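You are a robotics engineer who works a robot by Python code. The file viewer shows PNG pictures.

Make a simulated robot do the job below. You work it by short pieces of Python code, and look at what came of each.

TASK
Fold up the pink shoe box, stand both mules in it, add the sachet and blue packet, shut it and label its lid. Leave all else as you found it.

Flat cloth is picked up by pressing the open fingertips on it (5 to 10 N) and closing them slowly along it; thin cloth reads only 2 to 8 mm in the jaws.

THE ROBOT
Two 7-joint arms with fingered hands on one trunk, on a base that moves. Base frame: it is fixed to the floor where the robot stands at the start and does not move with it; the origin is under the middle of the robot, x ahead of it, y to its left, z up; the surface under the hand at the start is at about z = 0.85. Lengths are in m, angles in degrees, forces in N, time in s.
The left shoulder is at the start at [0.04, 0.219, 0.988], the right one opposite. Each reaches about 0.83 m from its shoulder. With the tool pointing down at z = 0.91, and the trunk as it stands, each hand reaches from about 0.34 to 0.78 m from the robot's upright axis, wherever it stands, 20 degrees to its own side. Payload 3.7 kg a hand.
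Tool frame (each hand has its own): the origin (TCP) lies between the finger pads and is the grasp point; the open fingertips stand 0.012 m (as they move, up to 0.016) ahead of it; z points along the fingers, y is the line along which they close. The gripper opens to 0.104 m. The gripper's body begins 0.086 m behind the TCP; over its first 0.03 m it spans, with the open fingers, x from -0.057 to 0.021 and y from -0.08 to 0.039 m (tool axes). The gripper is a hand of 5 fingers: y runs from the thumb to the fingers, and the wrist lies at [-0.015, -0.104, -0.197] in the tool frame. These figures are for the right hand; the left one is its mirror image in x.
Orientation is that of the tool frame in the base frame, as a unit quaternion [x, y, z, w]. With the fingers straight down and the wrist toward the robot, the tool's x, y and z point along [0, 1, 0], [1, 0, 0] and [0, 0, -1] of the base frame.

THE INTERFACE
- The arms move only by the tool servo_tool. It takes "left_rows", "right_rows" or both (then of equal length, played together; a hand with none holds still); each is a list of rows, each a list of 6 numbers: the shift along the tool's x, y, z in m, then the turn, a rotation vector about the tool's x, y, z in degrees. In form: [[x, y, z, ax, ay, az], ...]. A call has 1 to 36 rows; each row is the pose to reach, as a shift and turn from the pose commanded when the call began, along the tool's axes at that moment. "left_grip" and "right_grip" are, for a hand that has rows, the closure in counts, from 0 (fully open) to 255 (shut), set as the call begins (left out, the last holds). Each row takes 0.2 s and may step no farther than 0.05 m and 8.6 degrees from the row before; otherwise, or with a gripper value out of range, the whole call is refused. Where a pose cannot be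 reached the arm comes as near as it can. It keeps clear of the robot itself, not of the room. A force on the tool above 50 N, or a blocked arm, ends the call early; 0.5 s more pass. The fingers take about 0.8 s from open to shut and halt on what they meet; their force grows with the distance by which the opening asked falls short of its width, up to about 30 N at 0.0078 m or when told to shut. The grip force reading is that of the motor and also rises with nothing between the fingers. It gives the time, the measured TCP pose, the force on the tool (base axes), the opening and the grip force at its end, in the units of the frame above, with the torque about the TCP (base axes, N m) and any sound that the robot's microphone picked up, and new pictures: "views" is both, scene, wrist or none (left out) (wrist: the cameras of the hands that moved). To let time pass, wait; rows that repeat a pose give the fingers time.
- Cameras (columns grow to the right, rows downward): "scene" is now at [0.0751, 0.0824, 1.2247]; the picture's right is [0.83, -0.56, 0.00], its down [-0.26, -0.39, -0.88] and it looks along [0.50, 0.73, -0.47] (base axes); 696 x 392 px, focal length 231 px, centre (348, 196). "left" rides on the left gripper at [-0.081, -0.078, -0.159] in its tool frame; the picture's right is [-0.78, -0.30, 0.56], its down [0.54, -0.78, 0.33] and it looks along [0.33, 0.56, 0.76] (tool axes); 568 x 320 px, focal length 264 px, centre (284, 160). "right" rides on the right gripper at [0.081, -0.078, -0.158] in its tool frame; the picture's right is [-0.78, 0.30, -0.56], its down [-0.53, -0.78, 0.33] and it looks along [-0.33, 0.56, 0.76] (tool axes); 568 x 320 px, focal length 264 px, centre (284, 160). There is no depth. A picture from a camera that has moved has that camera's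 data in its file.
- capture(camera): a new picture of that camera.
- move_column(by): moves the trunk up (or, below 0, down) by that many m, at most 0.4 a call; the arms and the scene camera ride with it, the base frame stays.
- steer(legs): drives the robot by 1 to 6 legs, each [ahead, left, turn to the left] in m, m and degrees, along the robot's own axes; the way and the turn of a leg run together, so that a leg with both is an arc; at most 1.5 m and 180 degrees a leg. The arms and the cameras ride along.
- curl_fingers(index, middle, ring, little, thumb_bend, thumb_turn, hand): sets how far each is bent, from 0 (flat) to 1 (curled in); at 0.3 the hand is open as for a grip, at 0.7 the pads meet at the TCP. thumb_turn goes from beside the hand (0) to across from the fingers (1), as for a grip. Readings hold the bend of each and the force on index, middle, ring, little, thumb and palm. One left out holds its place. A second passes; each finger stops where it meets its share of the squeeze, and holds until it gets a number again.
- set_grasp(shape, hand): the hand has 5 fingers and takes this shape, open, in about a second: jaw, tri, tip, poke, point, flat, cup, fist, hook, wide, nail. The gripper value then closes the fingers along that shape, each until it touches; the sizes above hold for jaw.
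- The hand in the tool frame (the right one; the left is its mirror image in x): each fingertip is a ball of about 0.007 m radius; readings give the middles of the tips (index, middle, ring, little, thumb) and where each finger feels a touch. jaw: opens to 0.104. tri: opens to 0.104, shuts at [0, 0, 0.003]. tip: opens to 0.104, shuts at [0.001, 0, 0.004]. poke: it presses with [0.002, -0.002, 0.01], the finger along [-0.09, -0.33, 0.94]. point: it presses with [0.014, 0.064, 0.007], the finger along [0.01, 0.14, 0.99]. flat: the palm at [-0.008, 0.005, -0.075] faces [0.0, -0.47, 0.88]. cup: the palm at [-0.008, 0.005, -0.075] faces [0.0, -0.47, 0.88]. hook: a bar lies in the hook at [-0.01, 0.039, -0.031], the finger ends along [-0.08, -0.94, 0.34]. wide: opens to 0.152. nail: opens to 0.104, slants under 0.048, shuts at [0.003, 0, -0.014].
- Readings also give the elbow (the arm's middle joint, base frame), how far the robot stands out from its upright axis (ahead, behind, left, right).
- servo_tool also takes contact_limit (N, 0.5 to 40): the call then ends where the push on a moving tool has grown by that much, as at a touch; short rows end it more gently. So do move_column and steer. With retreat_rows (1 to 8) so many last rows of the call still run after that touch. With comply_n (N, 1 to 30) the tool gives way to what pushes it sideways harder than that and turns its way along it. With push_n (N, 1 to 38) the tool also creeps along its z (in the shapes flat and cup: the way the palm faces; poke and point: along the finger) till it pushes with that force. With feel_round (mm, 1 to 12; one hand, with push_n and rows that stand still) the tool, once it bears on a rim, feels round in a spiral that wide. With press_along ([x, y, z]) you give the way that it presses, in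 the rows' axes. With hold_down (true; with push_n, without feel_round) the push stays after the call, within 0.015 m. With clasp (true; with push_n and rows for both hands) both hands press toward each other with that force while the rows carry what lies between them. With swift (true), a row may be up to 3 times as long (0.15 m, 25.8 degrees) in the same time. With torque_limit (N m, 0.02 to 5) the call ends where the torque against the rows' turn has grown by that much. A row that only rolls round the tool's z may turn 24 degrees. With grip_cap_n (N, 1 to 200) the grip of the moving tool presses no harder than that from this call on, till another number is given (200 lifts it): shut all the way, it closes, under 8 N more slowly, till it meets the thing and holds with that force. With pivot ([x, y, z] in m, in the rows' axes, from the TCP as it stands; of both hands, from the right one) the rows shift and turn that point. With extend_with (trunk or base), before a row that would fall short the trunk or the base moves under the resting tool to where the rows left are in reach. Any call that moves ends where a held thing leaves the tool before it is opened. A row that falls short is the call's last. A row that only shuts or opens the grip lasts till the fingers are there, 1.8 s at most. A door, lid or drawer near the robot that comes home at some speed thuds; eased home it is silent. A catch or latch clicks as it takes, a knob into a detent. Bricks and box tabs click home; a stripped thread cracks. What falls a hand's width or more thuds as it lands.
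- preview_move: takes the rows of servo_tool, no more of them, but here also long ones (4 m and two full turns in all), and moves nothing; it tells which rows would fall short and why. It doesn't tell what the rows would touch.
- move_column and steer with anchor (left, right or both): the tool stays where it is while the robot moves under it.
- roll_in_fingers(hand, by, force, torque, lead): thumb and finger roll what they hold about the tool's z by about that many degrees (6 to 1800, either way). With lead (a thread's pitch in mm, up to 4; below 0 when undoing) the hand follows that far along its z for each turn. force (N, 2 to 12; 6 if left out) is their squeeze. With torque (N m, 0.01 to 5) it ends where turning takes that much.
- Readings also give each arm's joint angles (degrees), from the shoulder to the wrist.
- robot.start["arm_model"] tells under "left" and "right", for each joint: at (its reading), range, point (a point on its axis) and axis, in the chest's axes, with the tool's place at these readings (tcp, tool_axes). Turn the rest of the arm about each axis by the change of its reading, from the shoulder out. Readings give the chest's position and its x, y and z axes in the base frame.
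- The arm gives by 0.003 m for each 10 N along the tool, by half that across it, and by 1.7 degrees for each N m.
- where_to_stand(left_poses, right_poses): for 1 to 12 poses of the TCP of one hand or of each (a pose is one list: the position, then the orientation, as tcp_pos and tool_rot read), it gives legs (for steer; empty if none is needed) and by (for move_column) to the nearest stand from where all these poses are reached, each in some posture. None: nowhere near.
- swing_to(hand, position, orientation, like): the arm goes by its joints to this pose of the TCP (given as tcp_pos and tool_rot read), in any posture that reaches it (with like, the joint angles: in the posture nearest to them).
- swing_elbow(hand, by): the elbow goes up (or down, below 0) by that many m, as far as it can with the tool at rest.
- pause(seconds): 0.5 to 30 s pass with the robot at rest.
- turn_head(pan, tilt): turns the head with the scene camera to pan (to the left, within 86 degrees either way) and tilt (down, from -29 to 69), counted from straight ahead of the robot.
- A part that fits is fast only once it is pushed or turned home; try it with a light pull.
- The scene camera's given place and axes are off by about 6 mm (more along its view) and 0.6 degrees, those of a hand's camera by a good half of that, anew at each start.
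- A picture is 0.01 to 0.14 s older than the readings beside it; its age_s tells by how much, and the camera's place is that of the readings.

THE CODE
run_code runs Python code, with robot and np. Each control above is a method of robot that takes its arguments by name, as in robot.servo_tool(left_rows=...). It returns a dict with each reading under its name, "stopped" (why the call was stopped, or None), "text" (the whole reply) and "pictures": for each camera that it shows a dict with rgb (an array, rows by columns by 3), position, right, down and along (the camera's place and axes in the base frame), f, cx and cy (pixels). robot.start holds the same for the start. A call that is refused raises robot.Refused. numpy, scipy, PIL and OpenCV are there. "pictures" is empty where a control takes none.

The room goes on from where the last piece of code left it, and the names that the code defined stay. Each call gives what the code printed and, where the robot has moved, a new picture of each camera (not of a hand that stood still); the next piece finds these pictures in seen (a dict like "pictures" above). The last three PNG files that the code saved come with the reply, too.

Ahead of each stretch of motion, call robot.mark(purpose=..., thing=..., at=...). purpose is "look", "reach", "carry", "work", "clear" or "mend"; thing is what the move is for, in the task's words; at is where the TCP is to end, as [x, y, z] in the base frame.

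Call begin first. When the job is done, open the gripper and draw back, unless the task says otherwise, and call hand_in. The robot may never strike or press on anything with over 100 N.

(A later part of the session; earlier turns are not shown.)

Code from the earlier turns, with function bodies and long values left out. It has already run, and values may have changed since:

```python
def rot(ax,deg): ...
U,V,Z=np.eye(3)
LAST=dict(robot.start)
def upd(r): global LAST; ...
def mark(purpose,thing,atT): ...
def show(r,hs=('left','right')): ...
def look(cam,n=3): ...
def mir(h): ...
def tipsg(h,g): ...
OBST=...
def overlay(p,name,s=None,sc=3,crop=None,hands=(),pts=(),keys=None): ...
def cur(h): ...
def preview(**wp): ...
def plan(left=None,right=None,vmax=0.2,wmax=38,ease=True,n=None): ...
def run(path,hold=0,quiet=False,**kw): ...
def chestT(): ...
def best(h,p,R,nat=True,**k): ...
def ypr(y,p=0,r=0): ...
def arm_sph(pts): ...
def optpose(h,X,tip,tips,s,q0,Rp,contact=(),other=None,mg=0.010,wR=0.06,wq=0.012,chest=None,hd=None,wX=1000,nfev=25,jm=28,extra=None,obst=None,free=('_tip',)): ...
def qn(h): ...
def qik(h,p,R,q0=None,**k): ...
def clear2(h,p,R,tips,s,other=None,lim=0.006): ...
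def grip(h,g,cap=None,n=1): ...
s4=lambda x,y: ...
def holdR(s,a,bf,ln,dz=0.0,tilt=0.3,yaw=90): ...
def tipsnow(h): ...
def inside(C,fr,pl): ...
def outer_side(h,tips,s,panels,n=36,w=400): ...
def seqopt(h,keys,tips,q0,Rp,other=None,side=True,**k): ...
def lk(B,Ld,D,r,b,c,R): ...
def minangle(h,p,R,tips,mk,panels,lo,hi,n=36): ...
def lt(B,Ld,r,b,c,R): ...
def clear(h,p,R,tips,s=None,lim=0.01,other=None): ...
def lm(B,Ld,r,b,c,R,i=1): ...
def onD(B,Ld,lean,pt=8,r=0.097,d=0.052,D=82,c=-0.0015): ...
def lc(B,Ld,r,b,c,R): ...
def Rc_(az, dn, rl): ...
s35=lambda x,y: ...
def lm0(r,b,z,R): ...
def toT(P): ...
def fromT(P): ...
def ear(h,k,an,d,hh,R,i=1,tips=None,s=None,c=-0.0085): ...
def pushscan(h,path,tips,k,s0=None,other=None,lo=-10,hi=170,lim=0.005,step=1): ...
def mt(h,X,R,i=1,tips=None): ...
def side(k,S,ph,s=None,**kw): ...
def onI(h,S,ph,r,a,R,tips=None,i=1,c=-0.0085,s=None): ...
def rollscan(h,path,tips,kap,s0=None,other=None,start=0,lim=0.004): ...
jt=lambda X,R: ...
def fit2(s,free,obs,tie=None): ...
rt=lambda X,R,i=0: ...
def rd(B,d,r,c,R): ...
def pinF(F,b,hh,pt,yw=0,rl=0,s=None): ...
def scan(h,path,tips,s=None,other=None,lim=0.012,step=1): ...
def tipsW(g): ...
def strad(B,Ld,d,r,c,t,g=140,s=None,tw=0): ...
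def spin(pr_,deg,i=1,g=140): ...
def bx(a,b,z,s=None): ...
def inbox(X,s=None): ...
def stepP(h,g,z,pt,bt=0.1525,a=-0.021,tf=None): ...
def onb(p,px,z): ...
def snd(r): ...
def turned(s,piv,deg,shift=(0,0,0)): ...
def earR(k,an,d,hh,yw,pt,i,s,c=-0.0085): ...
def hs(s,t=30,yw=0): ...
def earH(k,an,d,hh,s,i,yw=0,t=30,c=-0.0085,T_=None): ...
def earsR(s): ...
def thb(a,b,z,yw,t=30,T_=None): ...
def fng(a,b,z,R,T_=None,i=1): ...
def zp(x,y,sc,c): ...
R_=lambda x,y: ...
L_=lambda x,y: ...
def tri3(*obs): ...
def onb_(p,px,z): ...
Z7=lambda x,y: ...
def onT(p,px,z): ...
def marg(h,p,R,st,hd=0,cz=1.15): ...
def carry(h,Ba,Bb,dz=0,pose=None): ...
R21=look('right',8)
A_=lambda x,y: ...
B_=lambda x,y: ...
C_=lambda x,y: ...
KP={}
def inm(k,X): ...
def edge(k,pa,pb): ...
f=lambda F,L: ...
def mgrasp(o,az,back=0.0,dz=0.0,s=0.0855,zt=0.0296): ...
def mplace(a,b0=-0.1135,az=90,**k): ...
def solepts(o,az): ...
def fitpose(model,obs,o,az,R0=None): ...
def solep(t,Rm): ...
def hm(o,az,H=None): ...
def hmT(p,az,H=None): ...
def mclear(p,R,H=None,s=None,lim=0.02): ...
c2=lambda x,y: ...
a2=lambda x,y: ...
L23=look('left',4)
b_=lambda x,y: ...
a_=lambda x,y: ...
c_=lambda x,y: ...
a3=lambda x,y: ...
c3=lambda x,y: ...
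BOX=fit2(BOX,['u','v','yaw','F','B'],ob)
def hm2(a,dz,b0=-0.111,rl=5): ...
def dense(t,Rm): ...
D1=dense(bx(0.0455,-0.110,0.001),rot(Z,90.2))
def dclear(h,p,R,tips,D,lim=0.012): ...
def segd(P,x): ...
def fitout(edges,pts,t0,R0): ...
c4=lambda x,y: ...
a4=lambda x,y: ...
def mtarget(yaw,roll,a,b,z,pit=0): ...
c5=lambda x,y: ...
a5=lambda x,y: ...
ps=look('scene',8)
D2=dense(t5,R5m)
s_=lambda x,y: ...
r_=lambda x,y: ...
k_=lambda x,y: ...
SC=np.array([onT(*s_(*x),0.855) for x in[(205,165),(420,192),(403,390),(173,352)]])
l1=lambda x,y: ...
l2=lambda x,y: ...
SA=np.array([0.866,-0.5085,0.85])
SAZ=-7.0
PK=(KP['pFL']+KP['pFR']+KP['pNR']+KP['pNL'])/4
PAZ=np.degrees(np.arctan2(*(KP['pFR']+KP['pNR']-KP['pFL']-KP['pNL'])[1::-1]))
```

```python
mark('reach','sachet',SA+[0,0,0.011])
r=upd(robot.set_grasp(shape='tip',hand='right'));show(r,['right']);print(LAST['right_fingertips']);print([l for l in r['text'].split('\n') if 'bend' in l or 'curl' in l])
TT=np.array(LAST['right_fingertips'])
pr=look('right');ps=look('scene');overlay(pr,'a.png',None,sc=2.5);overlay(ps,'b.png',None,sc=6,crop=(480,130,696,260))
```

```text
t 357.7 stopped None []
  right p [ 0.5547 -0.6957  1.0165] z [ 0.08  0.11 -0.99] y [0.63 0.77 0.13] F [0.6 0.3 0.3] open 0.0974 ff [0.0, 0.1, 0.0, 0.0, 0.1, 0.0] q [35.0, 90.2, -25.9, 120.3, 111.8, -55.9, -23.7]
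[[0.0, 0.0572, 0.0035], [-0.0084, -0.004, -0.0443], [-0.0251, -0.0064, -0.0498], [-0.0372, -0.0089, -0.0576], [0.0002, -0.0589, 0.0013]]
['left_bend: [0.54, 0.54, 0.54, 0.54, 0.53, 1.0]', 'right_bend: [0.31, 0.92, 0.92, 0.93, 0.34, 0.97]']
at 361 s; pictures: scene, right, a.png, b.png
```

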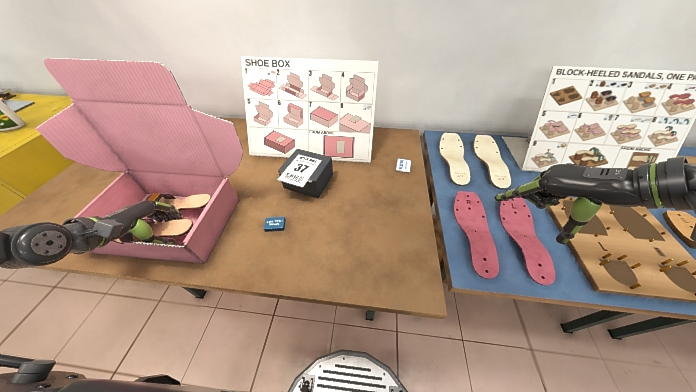

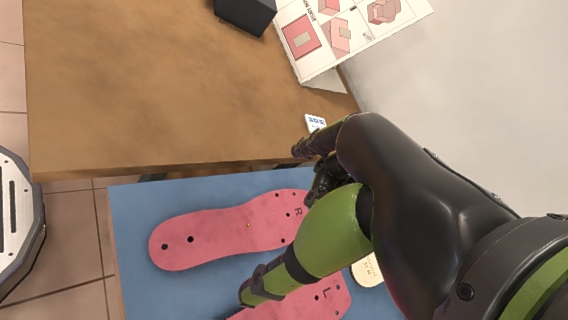

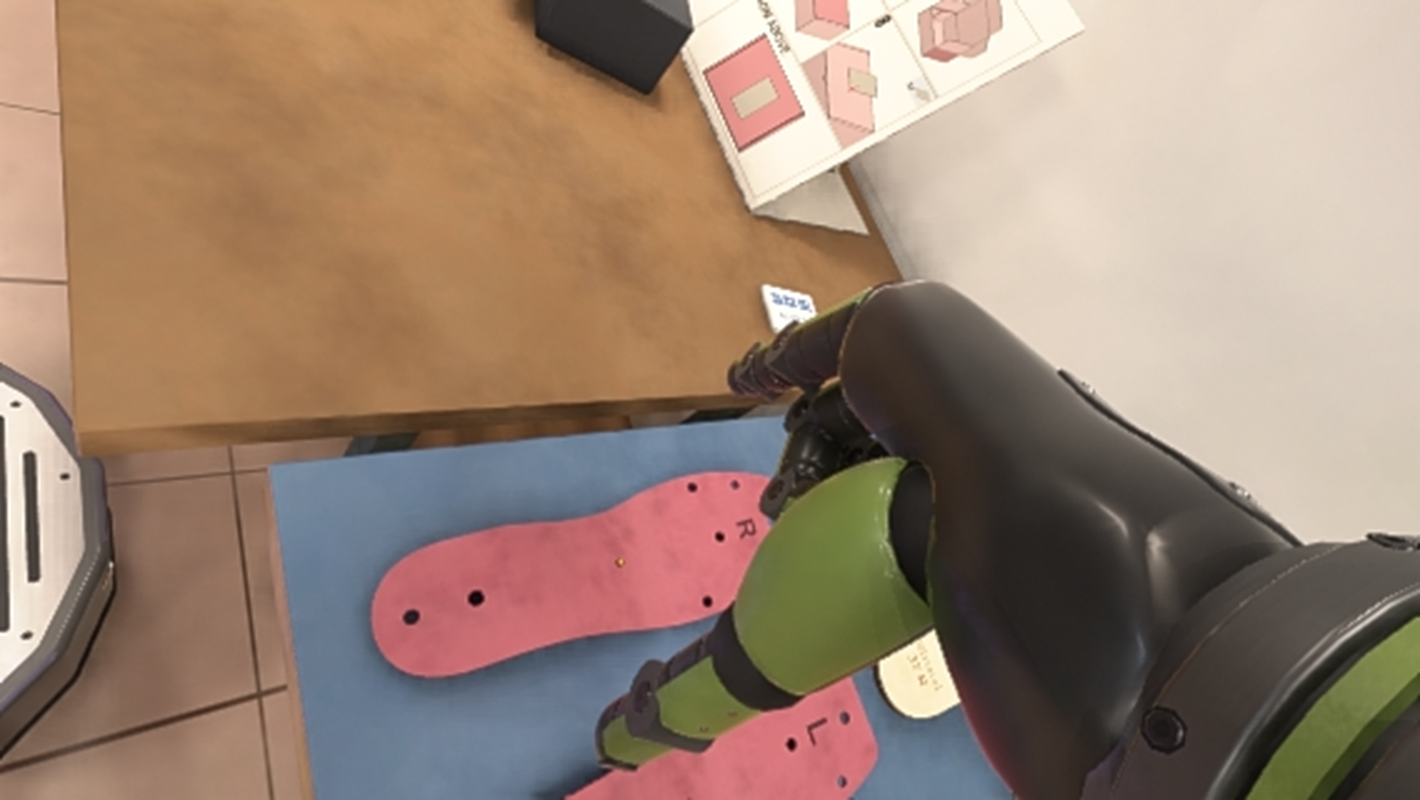

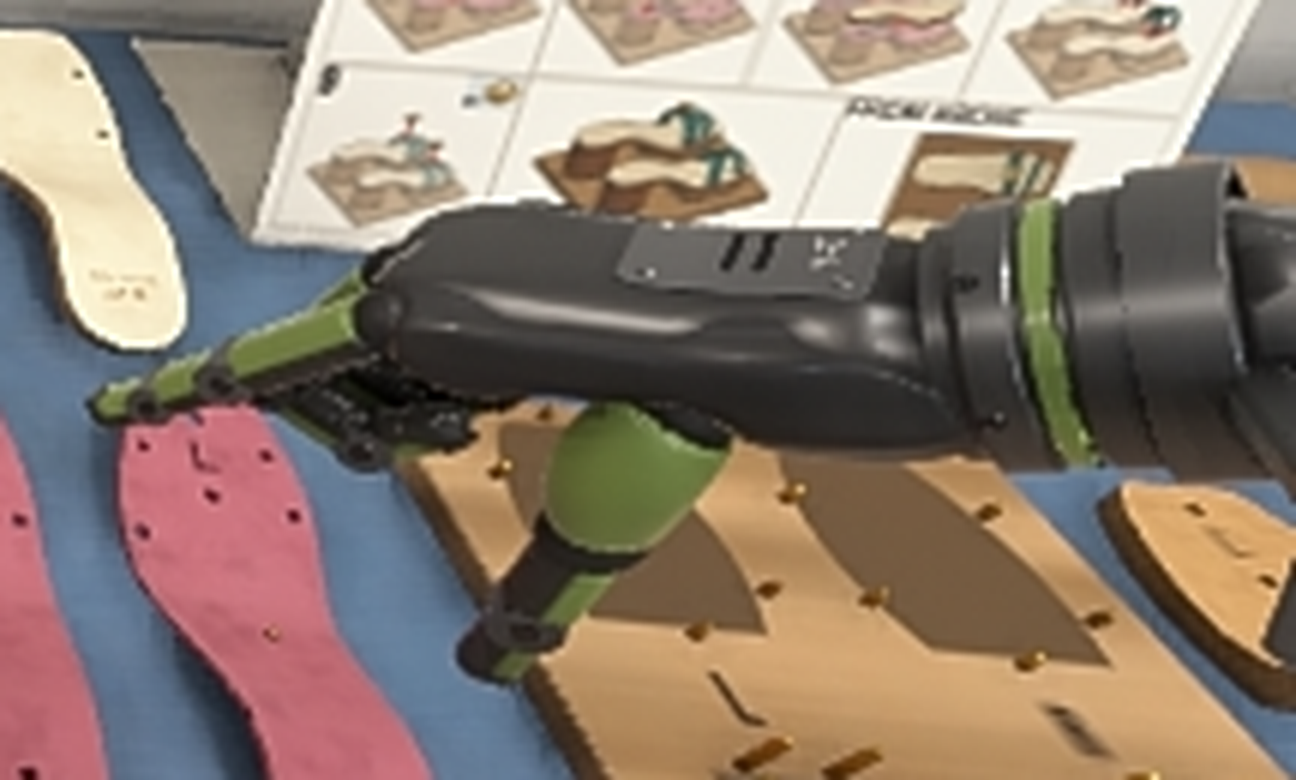

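```python
OBST['disp']=([0.697,-0.283,0.85],[0.83,-0.141,0.924]);OBST['label']=([0.668,-0.23,0.922],[0.72,-0.15,0.924])
def tipsT(h,g):
    f=g/255;T_=TT.copy();T_[0]=np.array([0,0.059,0.0035])*(1-f)+np.array([0.001,0.007,0.004])*f;T_[4]=np.array([0,-0.06,0.0015])*(1-f)+np.array([0.001,-0.007,0.0035])*f;return T_*mir(h)
p,R=cur('left');Av=rot(Z,BOX['yaw'])@U
RP=ypr(PAZ,0,12);RS=ypr(SAZ,0,8)
wl=[(p-Av*0.005+Z*0.003,R),(p-Av*0.005+Z*0.04,R),(p+[0.0,-0.02,0.105],R),(np.array([0.555,-0.11,0.985]),ypr(-50,4,3)),(PK+[-0.008,0,0.075],RP)]
pr0,Rr0=cur('right');S_up=SA+[-0.003,0,0.045]
wr=[(pr0+(S_up-pr0)*f+[0,0,0.05*np.sin(np.pi*f)],ypr(50+(SAZ-50)*f,8*(1-f),8*f)) for f in(0.03,0.12,0.35,0.8,1.0)]
preview(left=wl,right=wr)
P=plan(left=wl,right=wr,vmax=[0.025,0.1,0.18,0.22,0.15])
for i,(a,b) in enumerate(zip(P['left'],P['right'])):
    print(i,a[0].round(3),clear('left',*a,tipsg('left',120),BOX,0.015),dclear('left',*a,tipsg('left',120),np.vstack([D1,D2]),0.008),'|',b[0].round(3),clear('right',*b,tipsT('right',65),BOX,0.03))
print('open tip',clear('left',*wl[-1],tipsT('left',0),BOX,0.03),'grasp',clear('left',PK+[0,0,0.0115],RP,tipsT('left',90),BOX,0.03))
```

```text
every row is in reach
left fingertips at the last pose, as now bent (base frame): [[0.606, 0.074, 0.92], [0.619, 0.084, 0.924], [0.632, 0.092, 0.931], [0.643, 0.097, 0.946], [0.577, 0.123, 0.922]]
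right fingertips at the last pose, as now bent (base frame): [[1.053, -0.077, 0.892], [1.0, -0.111, 0.94], [1.002, -0.128, 0.946], [1.004, -0.14, 0.95], [0.942, -0.113, 0.893]]
0 [0.528 0.072 0.877] {'mid_tip>base': 15, 'ring_tip>base': 15, 'thumb_tip>base': 8, 'thumb>F': 6, 'palm>F': 11, 'thumb_tip>table': 12} {'ring_tip': 7} | [ 0.555 -0.695  1.017] {}
1 [0.526 0.071 0.878] {'thumb_tip>base': 10, 'thumb>F': 4, 'thumb_tip>F': 14, 'palm>F': 12, 'thumb_tip>table': 13} {'ring_tip': 5} | [ 0.56  -0.693  1.017] {}
2 [0.525 0.071 0.882] {'thumb_tip>base': 13, 'thumb>F': 3, 'thumb_tip>F': 14} {'ring_tip': 6} | [ 0.567 -0.688  1.018] {}
3 [0.525 0.071 0.902] {'thumb>F': 5, 'thumb_tip>F': 15} {'thumb_tip': 2} | [ 0.581 -0.68   1.02 ] {}
4 [0.525 0.07  0.928] {'thumb>F': 11} {} | [ 0.602 -0.667  1.02 ] {}
5 [0.528 0.062 0.964] {} {} | [ 0.635 -0.647  1.02 ] {}
6 [0.53  0.051 0.981] {} {} | [ 0.664 -0.629  1.018] {}
7 [0.533 0.037 0.982] {} {} | [ 0.685 -0.617  1.016] {}
8 [0.535 0.02  0.983] {} {} | [ 0.704 -0.605  1.011] {}
9 [0.538 0.    0.984] {} {} | [ 0.721 -0.595  1.004] {}
10 [ 0.54  -0.022  0.984] {} {} | [ 0.737 -0.585  0.995] {}
11 [ 0.543 -0.044  0.985] {} {} | [ 0.752 -0.576  0.985] {}
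12 [ 0.546 -0.066  0.985] {} {} | [ 0.766 -0.567  0.974] {}
13 [ 0.55  -0.086  0.985] {} {} | [ 0.781 -0.559  0.963] {}
14 [ 0.553 -0.104  0.985] {} {} | [ 0.796 -0.549  0.953] {}
15 [ 0.558 -0.119  0.983] {} {} | [ 0.811 -0.54   0.942] {}
16 [ 0.564 -0.133  0.972] {} {} | [ 0.826 -0.531  0.929] {}
17 [ 0.57  -0.145  0.954] {} {} | [ 0.842 -0.522  0.916] {}
18 [ 0.577 -0.157  0.934] {} {} | [ 0.856 -0.513  0.902] {}
19 [ 0.581 -0.161  0.925] {} {} | [ 0.863 -0.508  0.895] {}
open tip {} grasp {'idx>table': 21, 'idx_tip>table': 1, 'thumb>table': 25, 'thumb_tip>table': 2}
at 363 s; pictures: scene
```

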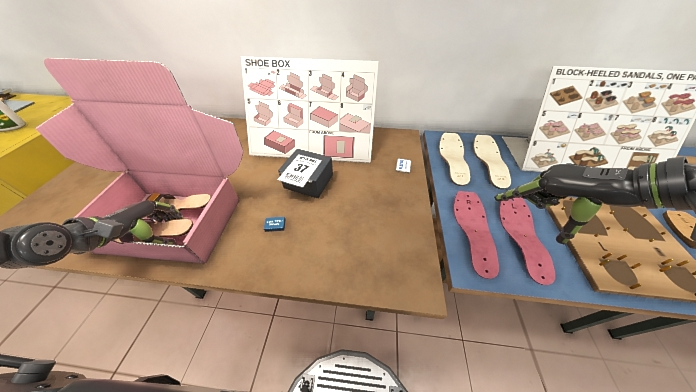

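```python
wl[0]=(p-Av*0.0055+Z*0.002,R);wl[1]=(p-Av*0.006+Z*0.04,R)
mark('reach','sachet and blue packet',S_up)
r=run(plan(left=wl,right=wr,vmax=[0.025,0.1,0.18,0.22,0.15]),left_grip=118,right_grip=62,grip_cap_n=200);snd(r)
pl=look('left');pr=look('right',6);ps=look('scene')
def rect(c,az,L,Wd,z): return [np.array([c[0],c[1],z])+rot(Z,az)@np.array([x*L/2,y*Wd/2,0]) for x in(1,-1) for y in(1,-1)]
overlay(pr,'a.png',None,sc=6,crop=(220,130,420,320),pts=rect(SA,SAZ,0.06,0.045,0.856))
overlay(pl,'b.png',None,sc=5,crop=(200,110,440,320),pts=rect(PK,PAZ,0.049,0.035,0.862))
overlay(ps,'c.png',BOX,sc=3.5,crop=(20,90,460,300))
print(LAST['right_fingertips'])
```

```text
t 369.0 stopped None []
  left p [ 0.5804 -0.1601  0.9243] z [ 0.2   0.03 -0.98] y [ 0.2  -0.98  0.01] F [ 0.1 -0.4  0.5] open 0.0551 ff [0.0, 0.0, 0.0, 0.1, 0.0, 0.1] q [38.8, 65.9, -34.3, 116.8, 92.6, -68.6, -44.8]
  right p [ 0.8654 -0.5068  0.894 ] z [ 0.01  0.14 -0.99] y [ 0.99 -0.12 -0.  ] F [-1.   0.5  0.2] open 0.0793 ff [0.0, 0.1, 0.1, 0.0, 0.0, 0.0] q [67.3, 12.9, -51.6, 55.3, 34.7, -68.1, 42.3]
  >> ["left joints allow a turn about the tool's z of: [170.0, -110.0]", "right joints allow a turn about the tool's z of: [50.0, -60.0]"]
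SOUND: []
[[0.0, 0.0465, 0.0036], [-0.0086, -0.0036, -0.047], [-0.0249, -0.006, -0.0542], [-0.0353, -0.0075, -0.0623], [-0.0005, -0.0473, 0.003]]
at 369 s; pictures: scene, right, left, a.png, b.png, c.png
```

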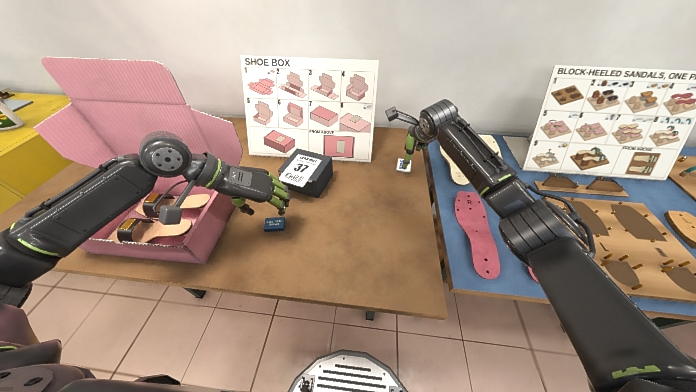

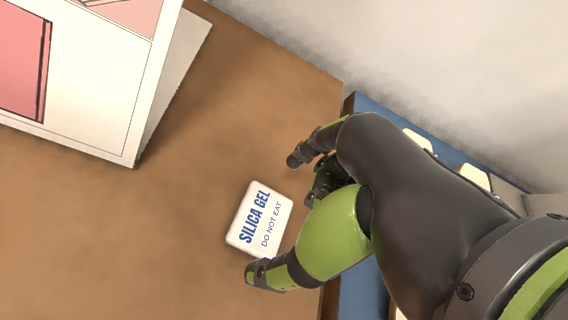

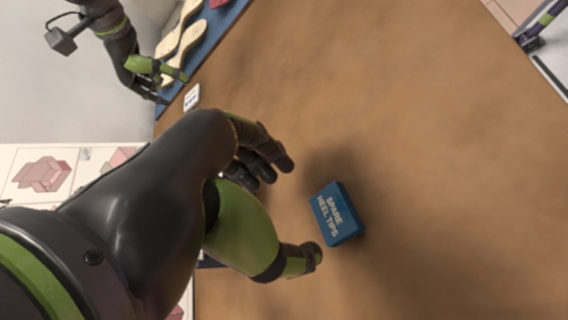

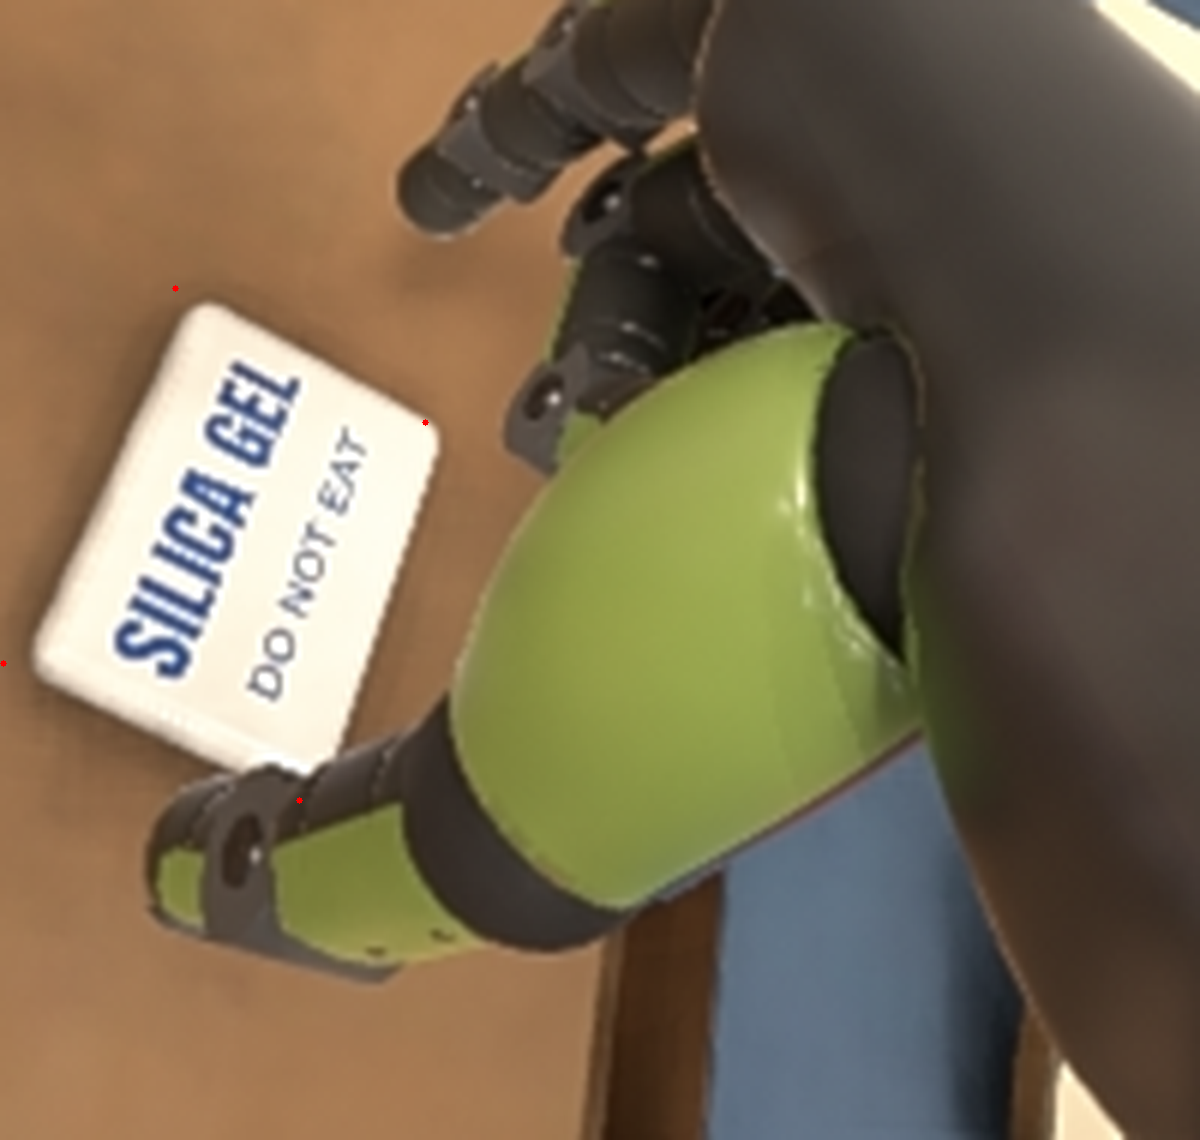

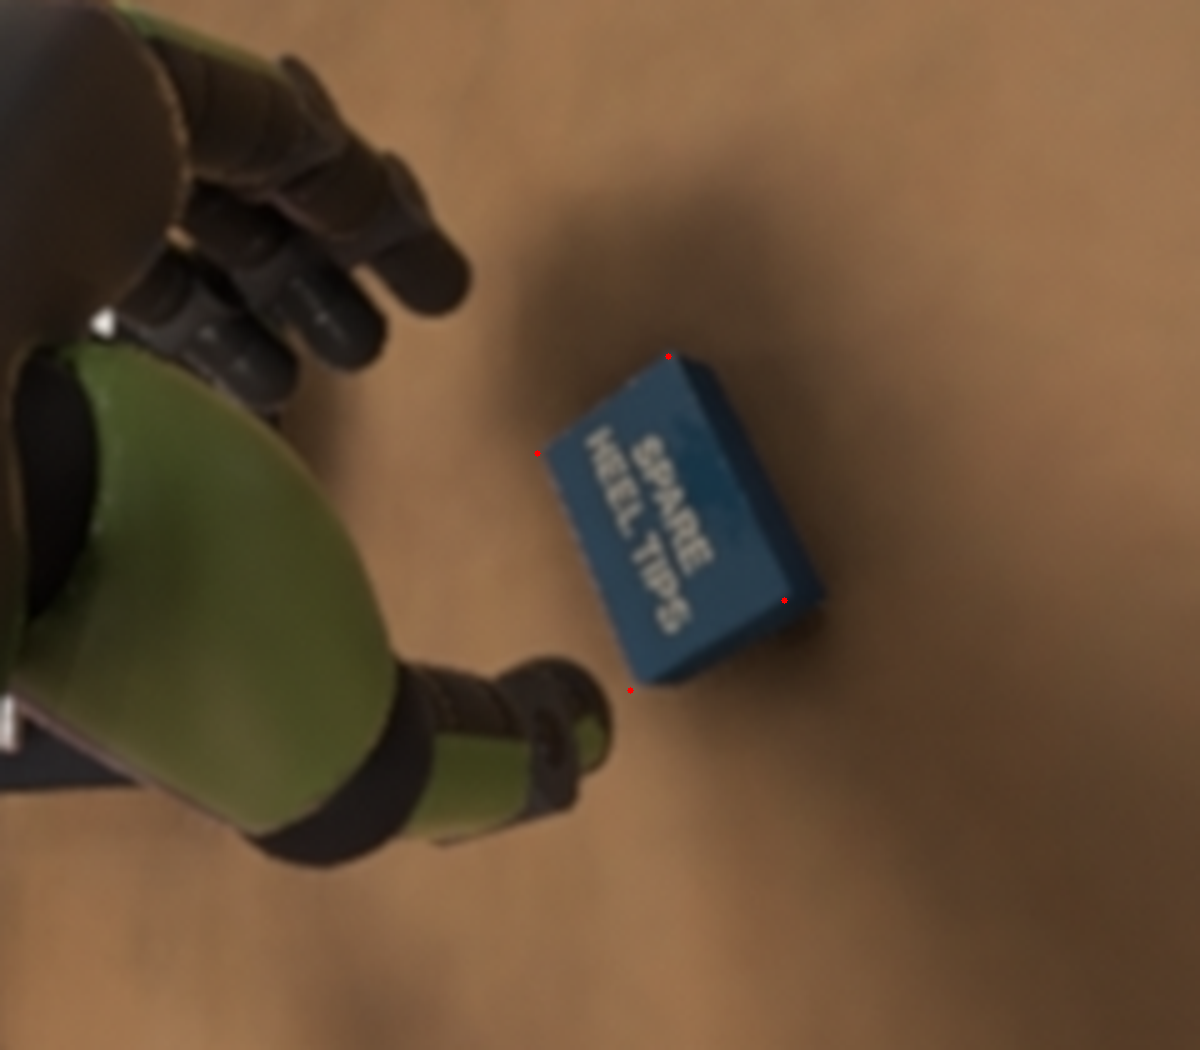

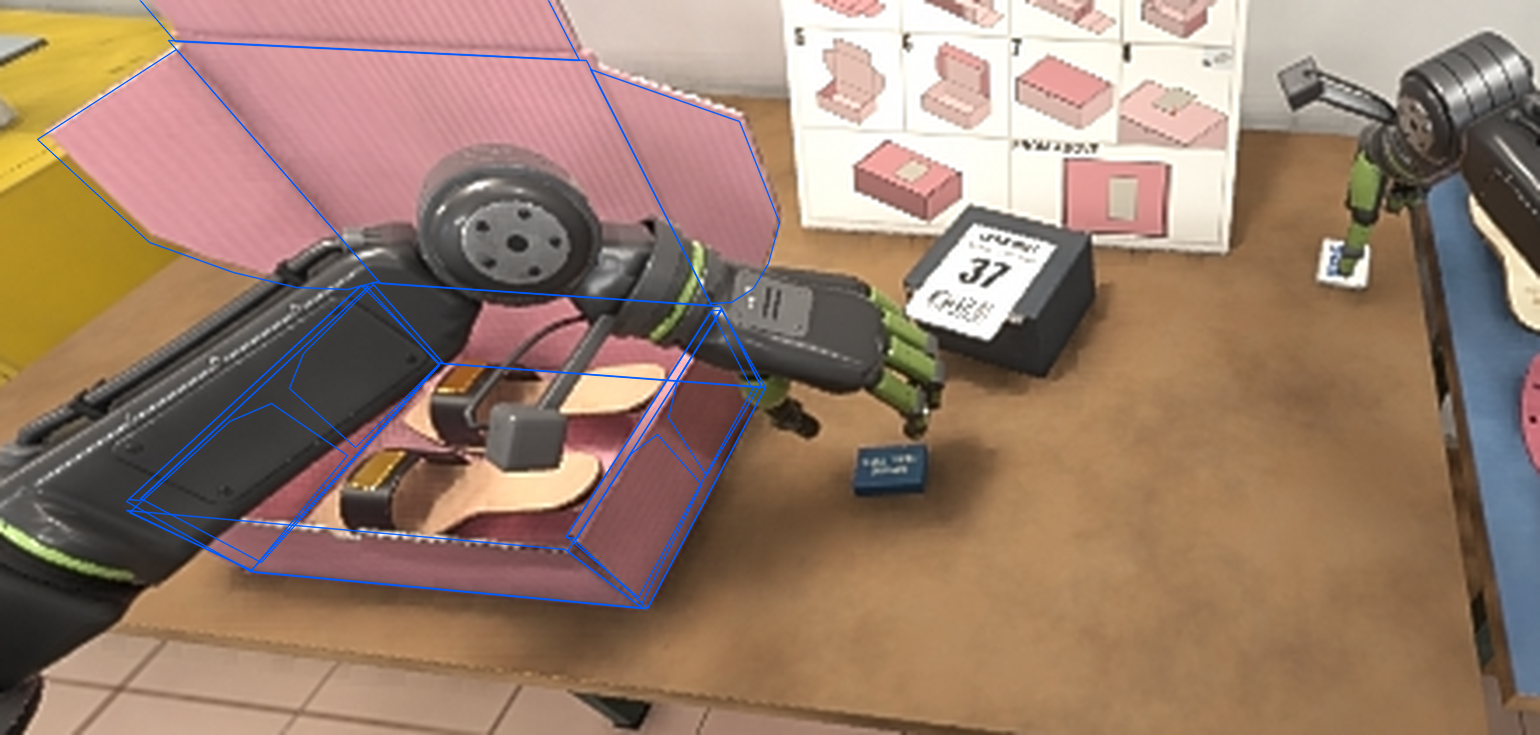

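```python
SC=np.array([onT(pr,zp(x,y,6,(220,130)),0.855) for x,y in[(200,295),(447,428),(322,795),(25,660)]]);SA=SC.mean(0);SA[2]=0.85
SAZ=np.degrees(np.arctan2(*(SC[0]+SC[1]-SC[2]-SC[3])[1::-1]));print(SA,SAZ,[np.linalg.norm(SC[i]-SC[i-1]).round(4) for i in range(4)])
PC=np.array([onT(pl,zp(x,y,5,(200,110)),0.862) for x,y in[(672,352),(543,455),(640,688),(790,595)]]);print(PC.mean(0));PK=PC.mean(0);PK[2]=0.85
r=upd(robot.set_grasp(shape='tip',hand='left'))
RS=ypr(SAZ,0,8)
gS=SA+Z*0.007-RS@np.array([0,0,0.0035]);gP=PK+Z*0.0085-RP@np.array([0,0,0.0035])
wl=[(gP+[0,0,0.03],RP),(gP,RP)];wr=[(gS+[0,0,0.018],RS),(gS+[0,0,0.002],RS)]
mark('reach','sachet and blue packet',gS)
r=run(plan(left=wl,right=wr,vmax=[0.1,0.06]),hold=1,left_grip=90,right_grip=68)
print(LAST['left_fingertips'],LAST['right_fingertips'])
pl=look('left');pr=look('right')
overlay(pr,'a.png',None,sc=6,crop=(220,130,420,320));overlay(pl,'b.png',None,sc=5,crop=(200,110,440,320))
```

```text
[ 0.8673 -0.5122  0.85  ] -8.16373340049961 [np.float64(0.0598), np.float64(0.0451), np.float64(0.0594), np.float64(0.0456)]
[ 0.5873 -0.1613  0.862 ]
t 371.7 stopped None []
  left p [ 0.5859 -0.161   0.8626] z [ 0.2   0.03 -0.98] y [ 0.2  -0.98  0.01] F [-0.1 -0.9  0.9] open 0.07 ff [0.0, 0.1, 0.0, 0.0, 0.7, 0.0] q [32.3, 63.5, -37.3, 113.0, 87.8, -62.2, -49.9]
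  right p [ 0.8686 -0.5127  0.863 ] z [ 0.02  0.14 -0.99] y [ 0.99 -0.14  0.  ] F [-0.5 -0.9  0.5] open 0.0764 ff [0.0, 0.0, 0.0, 0.1, 0.1, 0.0] q [65.1, 11.9, -51.8, 51.6, 32.9, -63.7, 42.9]
  >> ['left_touch: [-, -, -, -, [-0.0026, -0.0466, 0.0128]]', "left joints allow a turn about the tool's z of: [170.0, -160.0]", "right joints allow a turn about the tool's z of: [40.0, -50.0]"]
[[-0.0004, 0.041, 0.004], [0.0088, -0.0047, -0.0467], [0.0256, -0.0067, -0.0555], [0.0366, -0.0085, -0.0616], [0.0009, -0.0414, 0.0026]] [[0.0001, 0.0455, 0.0043], [-0.0086, -0.0036, -0.047], [-0.0249, -0.006, -0.0542], [-0.0371, -0.0082, -0.062], [0.0003, -0.0462, 0.0031]]
at 372 s; pictures: scene, right, left, a.png, b.png
```

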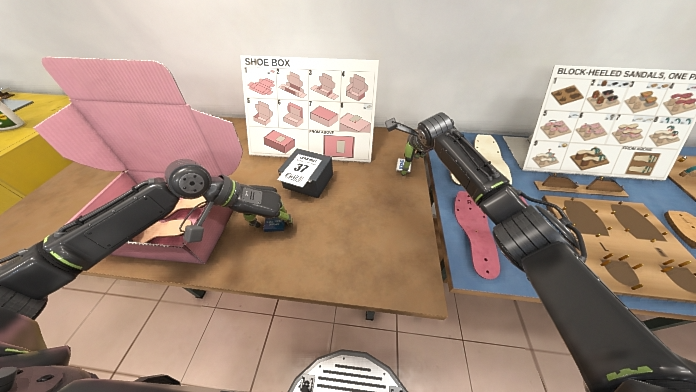

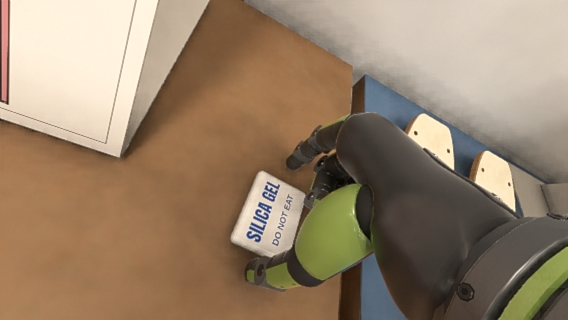

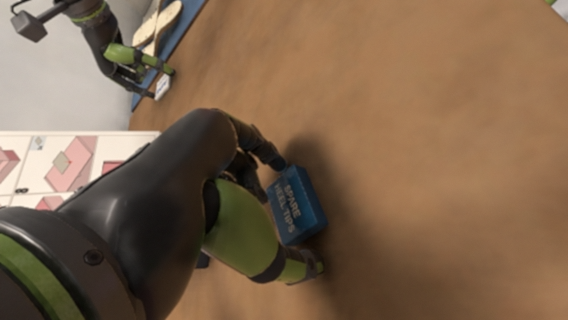

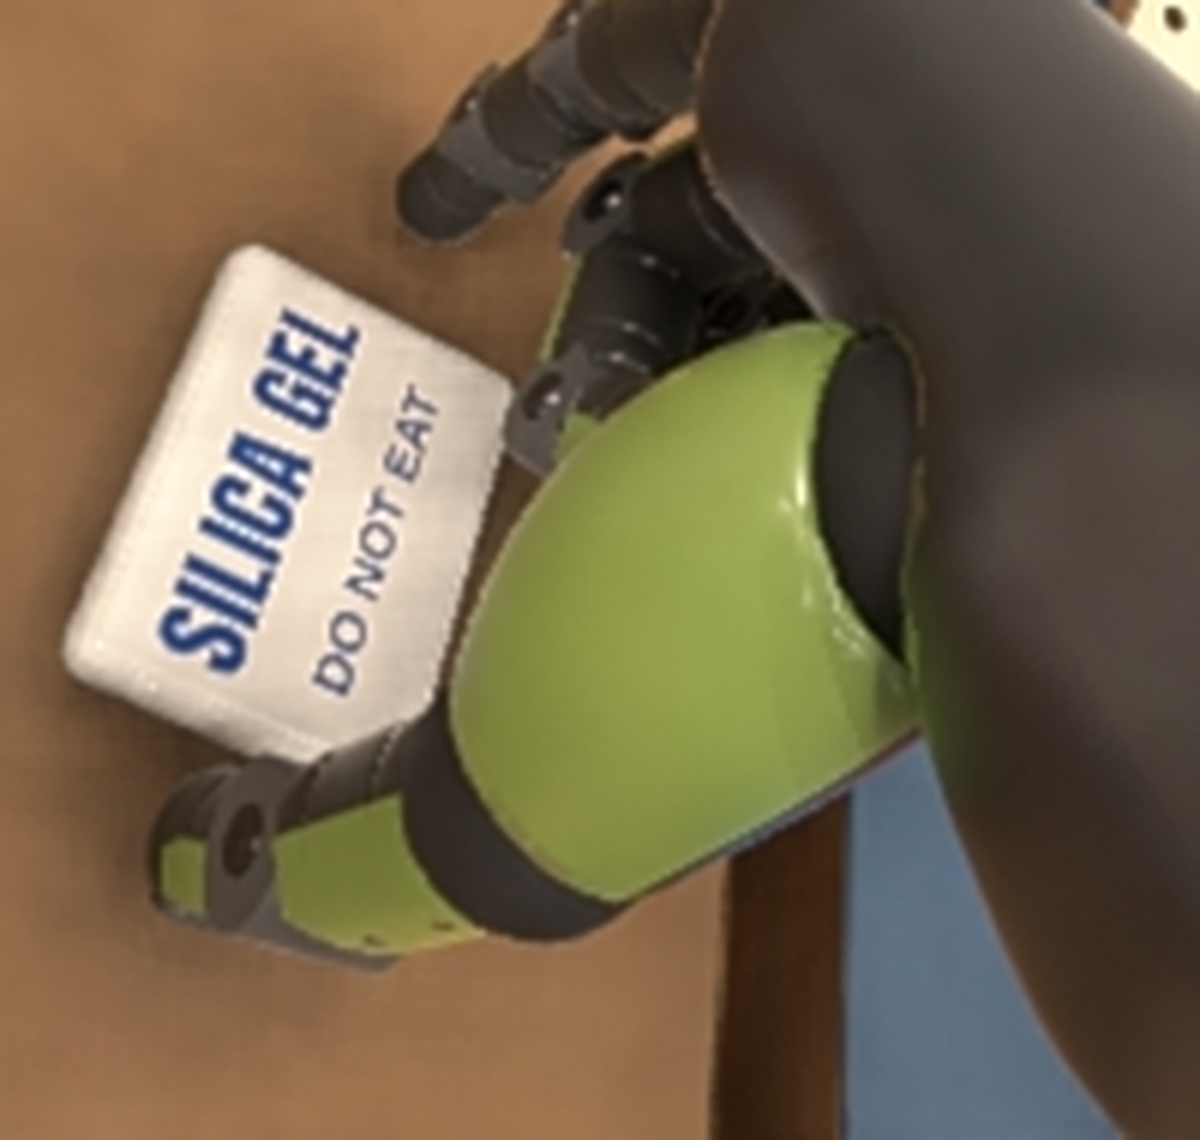

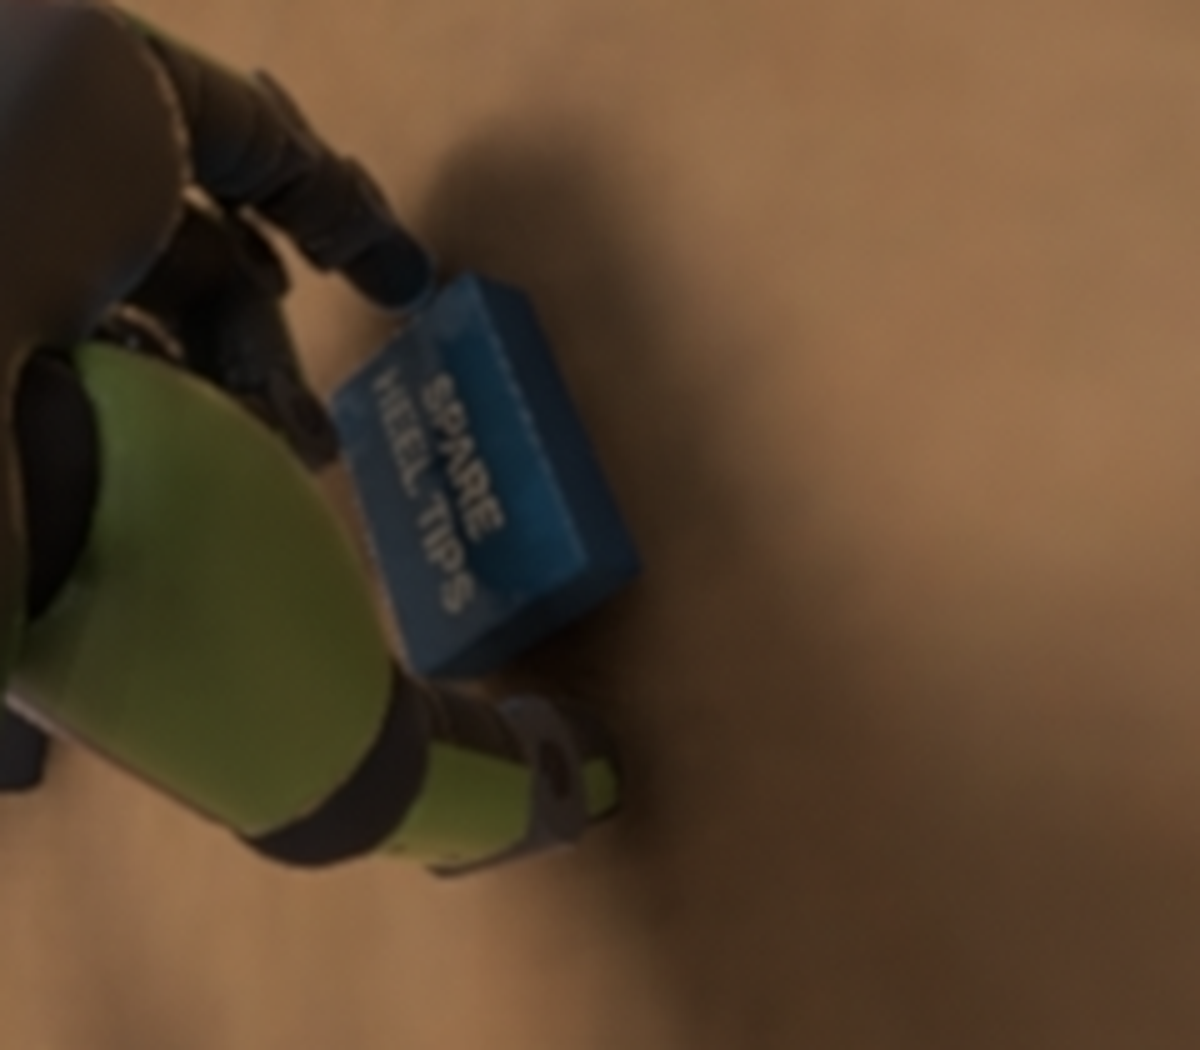

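```python
r=run({'right':[cur('right')]*2},push_n=2.5)
r=upd(robot.servo_tool(left_rows=[[0]*6],right_rows=[[0]*6],left_grip=255,right_grip=255,grip_cap_n=5));show(r);print(r['text'][:1500])
pl=look('left');pr=look('right')
overlay(pr,'a.png',None,sc=6,crop=(220,130,420,320));overlay(pl,'b.png',None,sc=5,crop=(200,110,440,320))
```

```text
[right off target by 0.0030 m, 0.4 deg]
t 372.6 stopped None []
  right p [ 0.8697 -0.5111  0.8619] z [ 0.02  0.14 -0.99] y [ 0.99 -0.14 -0.  ] F [-0.1 -0.6  1.4] open 0.0767 ff [0.0, 0.1, 0.0, 0.0, 2.0, 0.0] q [65.0, 11.8, -51.8, 51.4, 32.9, -63.5, 42.8]
  >> ['left_mean force: [-0.06, -0.28, 0.29]', 'right_mean force: [-0.14, -0.4, 0.96]', 'right_touch: [-, -, -, -, [-0.0062, -0.0516, 0.0114]]', "right joints allow a turn about the tool's z of: [40.0, -50.0]"]
t 374.3 stopped None []
  left p [ 0.5859 -0.1609  0.8628] z [ 0.2   0.03 -0.98] y [ 0.19 -0.98  0.01] F [-0.4  0.4  1.2] open 0.0446 ff [5.1, 0.0, 0.0, 0.1, 5.2, 0.0] q [32.3, 63.5, -37.3, 112.9, 87.8, -62.2, -49.9]
  right p [ 0.8693 -0.5106  0.8622] z [ 0.02  0.14 -0.99] y [ 0.99 -0.14 -0.  ] F [-0.5 -0.4  3.4] open 0.053 ff [5.1, 0.0, 0.0, 0.0, 5.7, 0.0] q [65.1, 11.8, -51.7, 51.3, 33.0, -63.6, 42.8]
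time_s: 374.3
left_tcp_pos: [0.599, 0.1018, 0.8628]
left_tool_rot: [0.945, 0.309, 0.099, -0.027]
left_contact_force: [-0.5, 0.2, 1.2]
left_mean force: [-0.07, 0.34, 0.97]
left_torque: [0.0, -0.01, 0.0]
left_opening: 0.0446
left_finger_force: 4.4
left_shape: tip
left_bend: [0.54, 0.95, 0.98, 0.99, 0.52, 1.0]
left_finger forces: [5.1, 0.0, 0.0, 0.1, 5.2, 0.0]
left_fingertips: [[-0.0012, 0.0275, 0.0037], [0.0088, -0.0044, -0.0507], [0.0251, -0.0071, -0.0584], [0.0365, -0.0081, -0.0658], [0.0001, -0.0336, 0.0034]]
left_touch: [[-0.0014, 0.023, 0.0044], -, -, -, [0.0003, -0.029, 0.0038]]
left_joint angles: [32.3, 63.5, -37.3, 112.9, 87.8, -62.2, -49.9]
left_elbow: [0.2244, 0.207, 1.0319]
right_tcp_pos: [1.0037, -0.0954, 0.8622]
right_tool_rot: [0.593, 0.802, 0.042, -0.058]
right_contact_force: [-0.3, -0.6, 3.4]
right_mean force: [-0.48, -0.24, 2.74]
right_torque: [-0.02, 0.0, -0.05]
right_opening: 0.053
right_finger_force: 5.0
right_shape: tip
right_bend: [0.51, 0.97, 0.99, 0.99, 0.47, 1.0]
right_finger forces: [5.1, 0.0, 0.0, 0.0, 5.7, 0.0]
right_fingertips: [[0.0006, 0.0302, 0.0041], [-0.009, -0.0033, -0.0535], [-0.0249, -0.0072, -0.0613], [-0.036, -0.008, -0.0658], [0.0003, -0.0382, 0.0035]]
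right_touch: [[-0.0019, 0.027, 0.0064], -, -, -, [-0.0022, -0.0351, 0.0056]]
right_joint angles: [65.1, 11.8, -51.7, 51.3, 33.0, -63.6, 42.8]
right_elbow: [0.7305, -0.3971, 1.0328]
left joints allow a turn about the tool's z of: [170.0, -160.0]
right joints allow a turn about the tool's z o
at 374 s; pictures: scene, right, left, a.png, b.png
```

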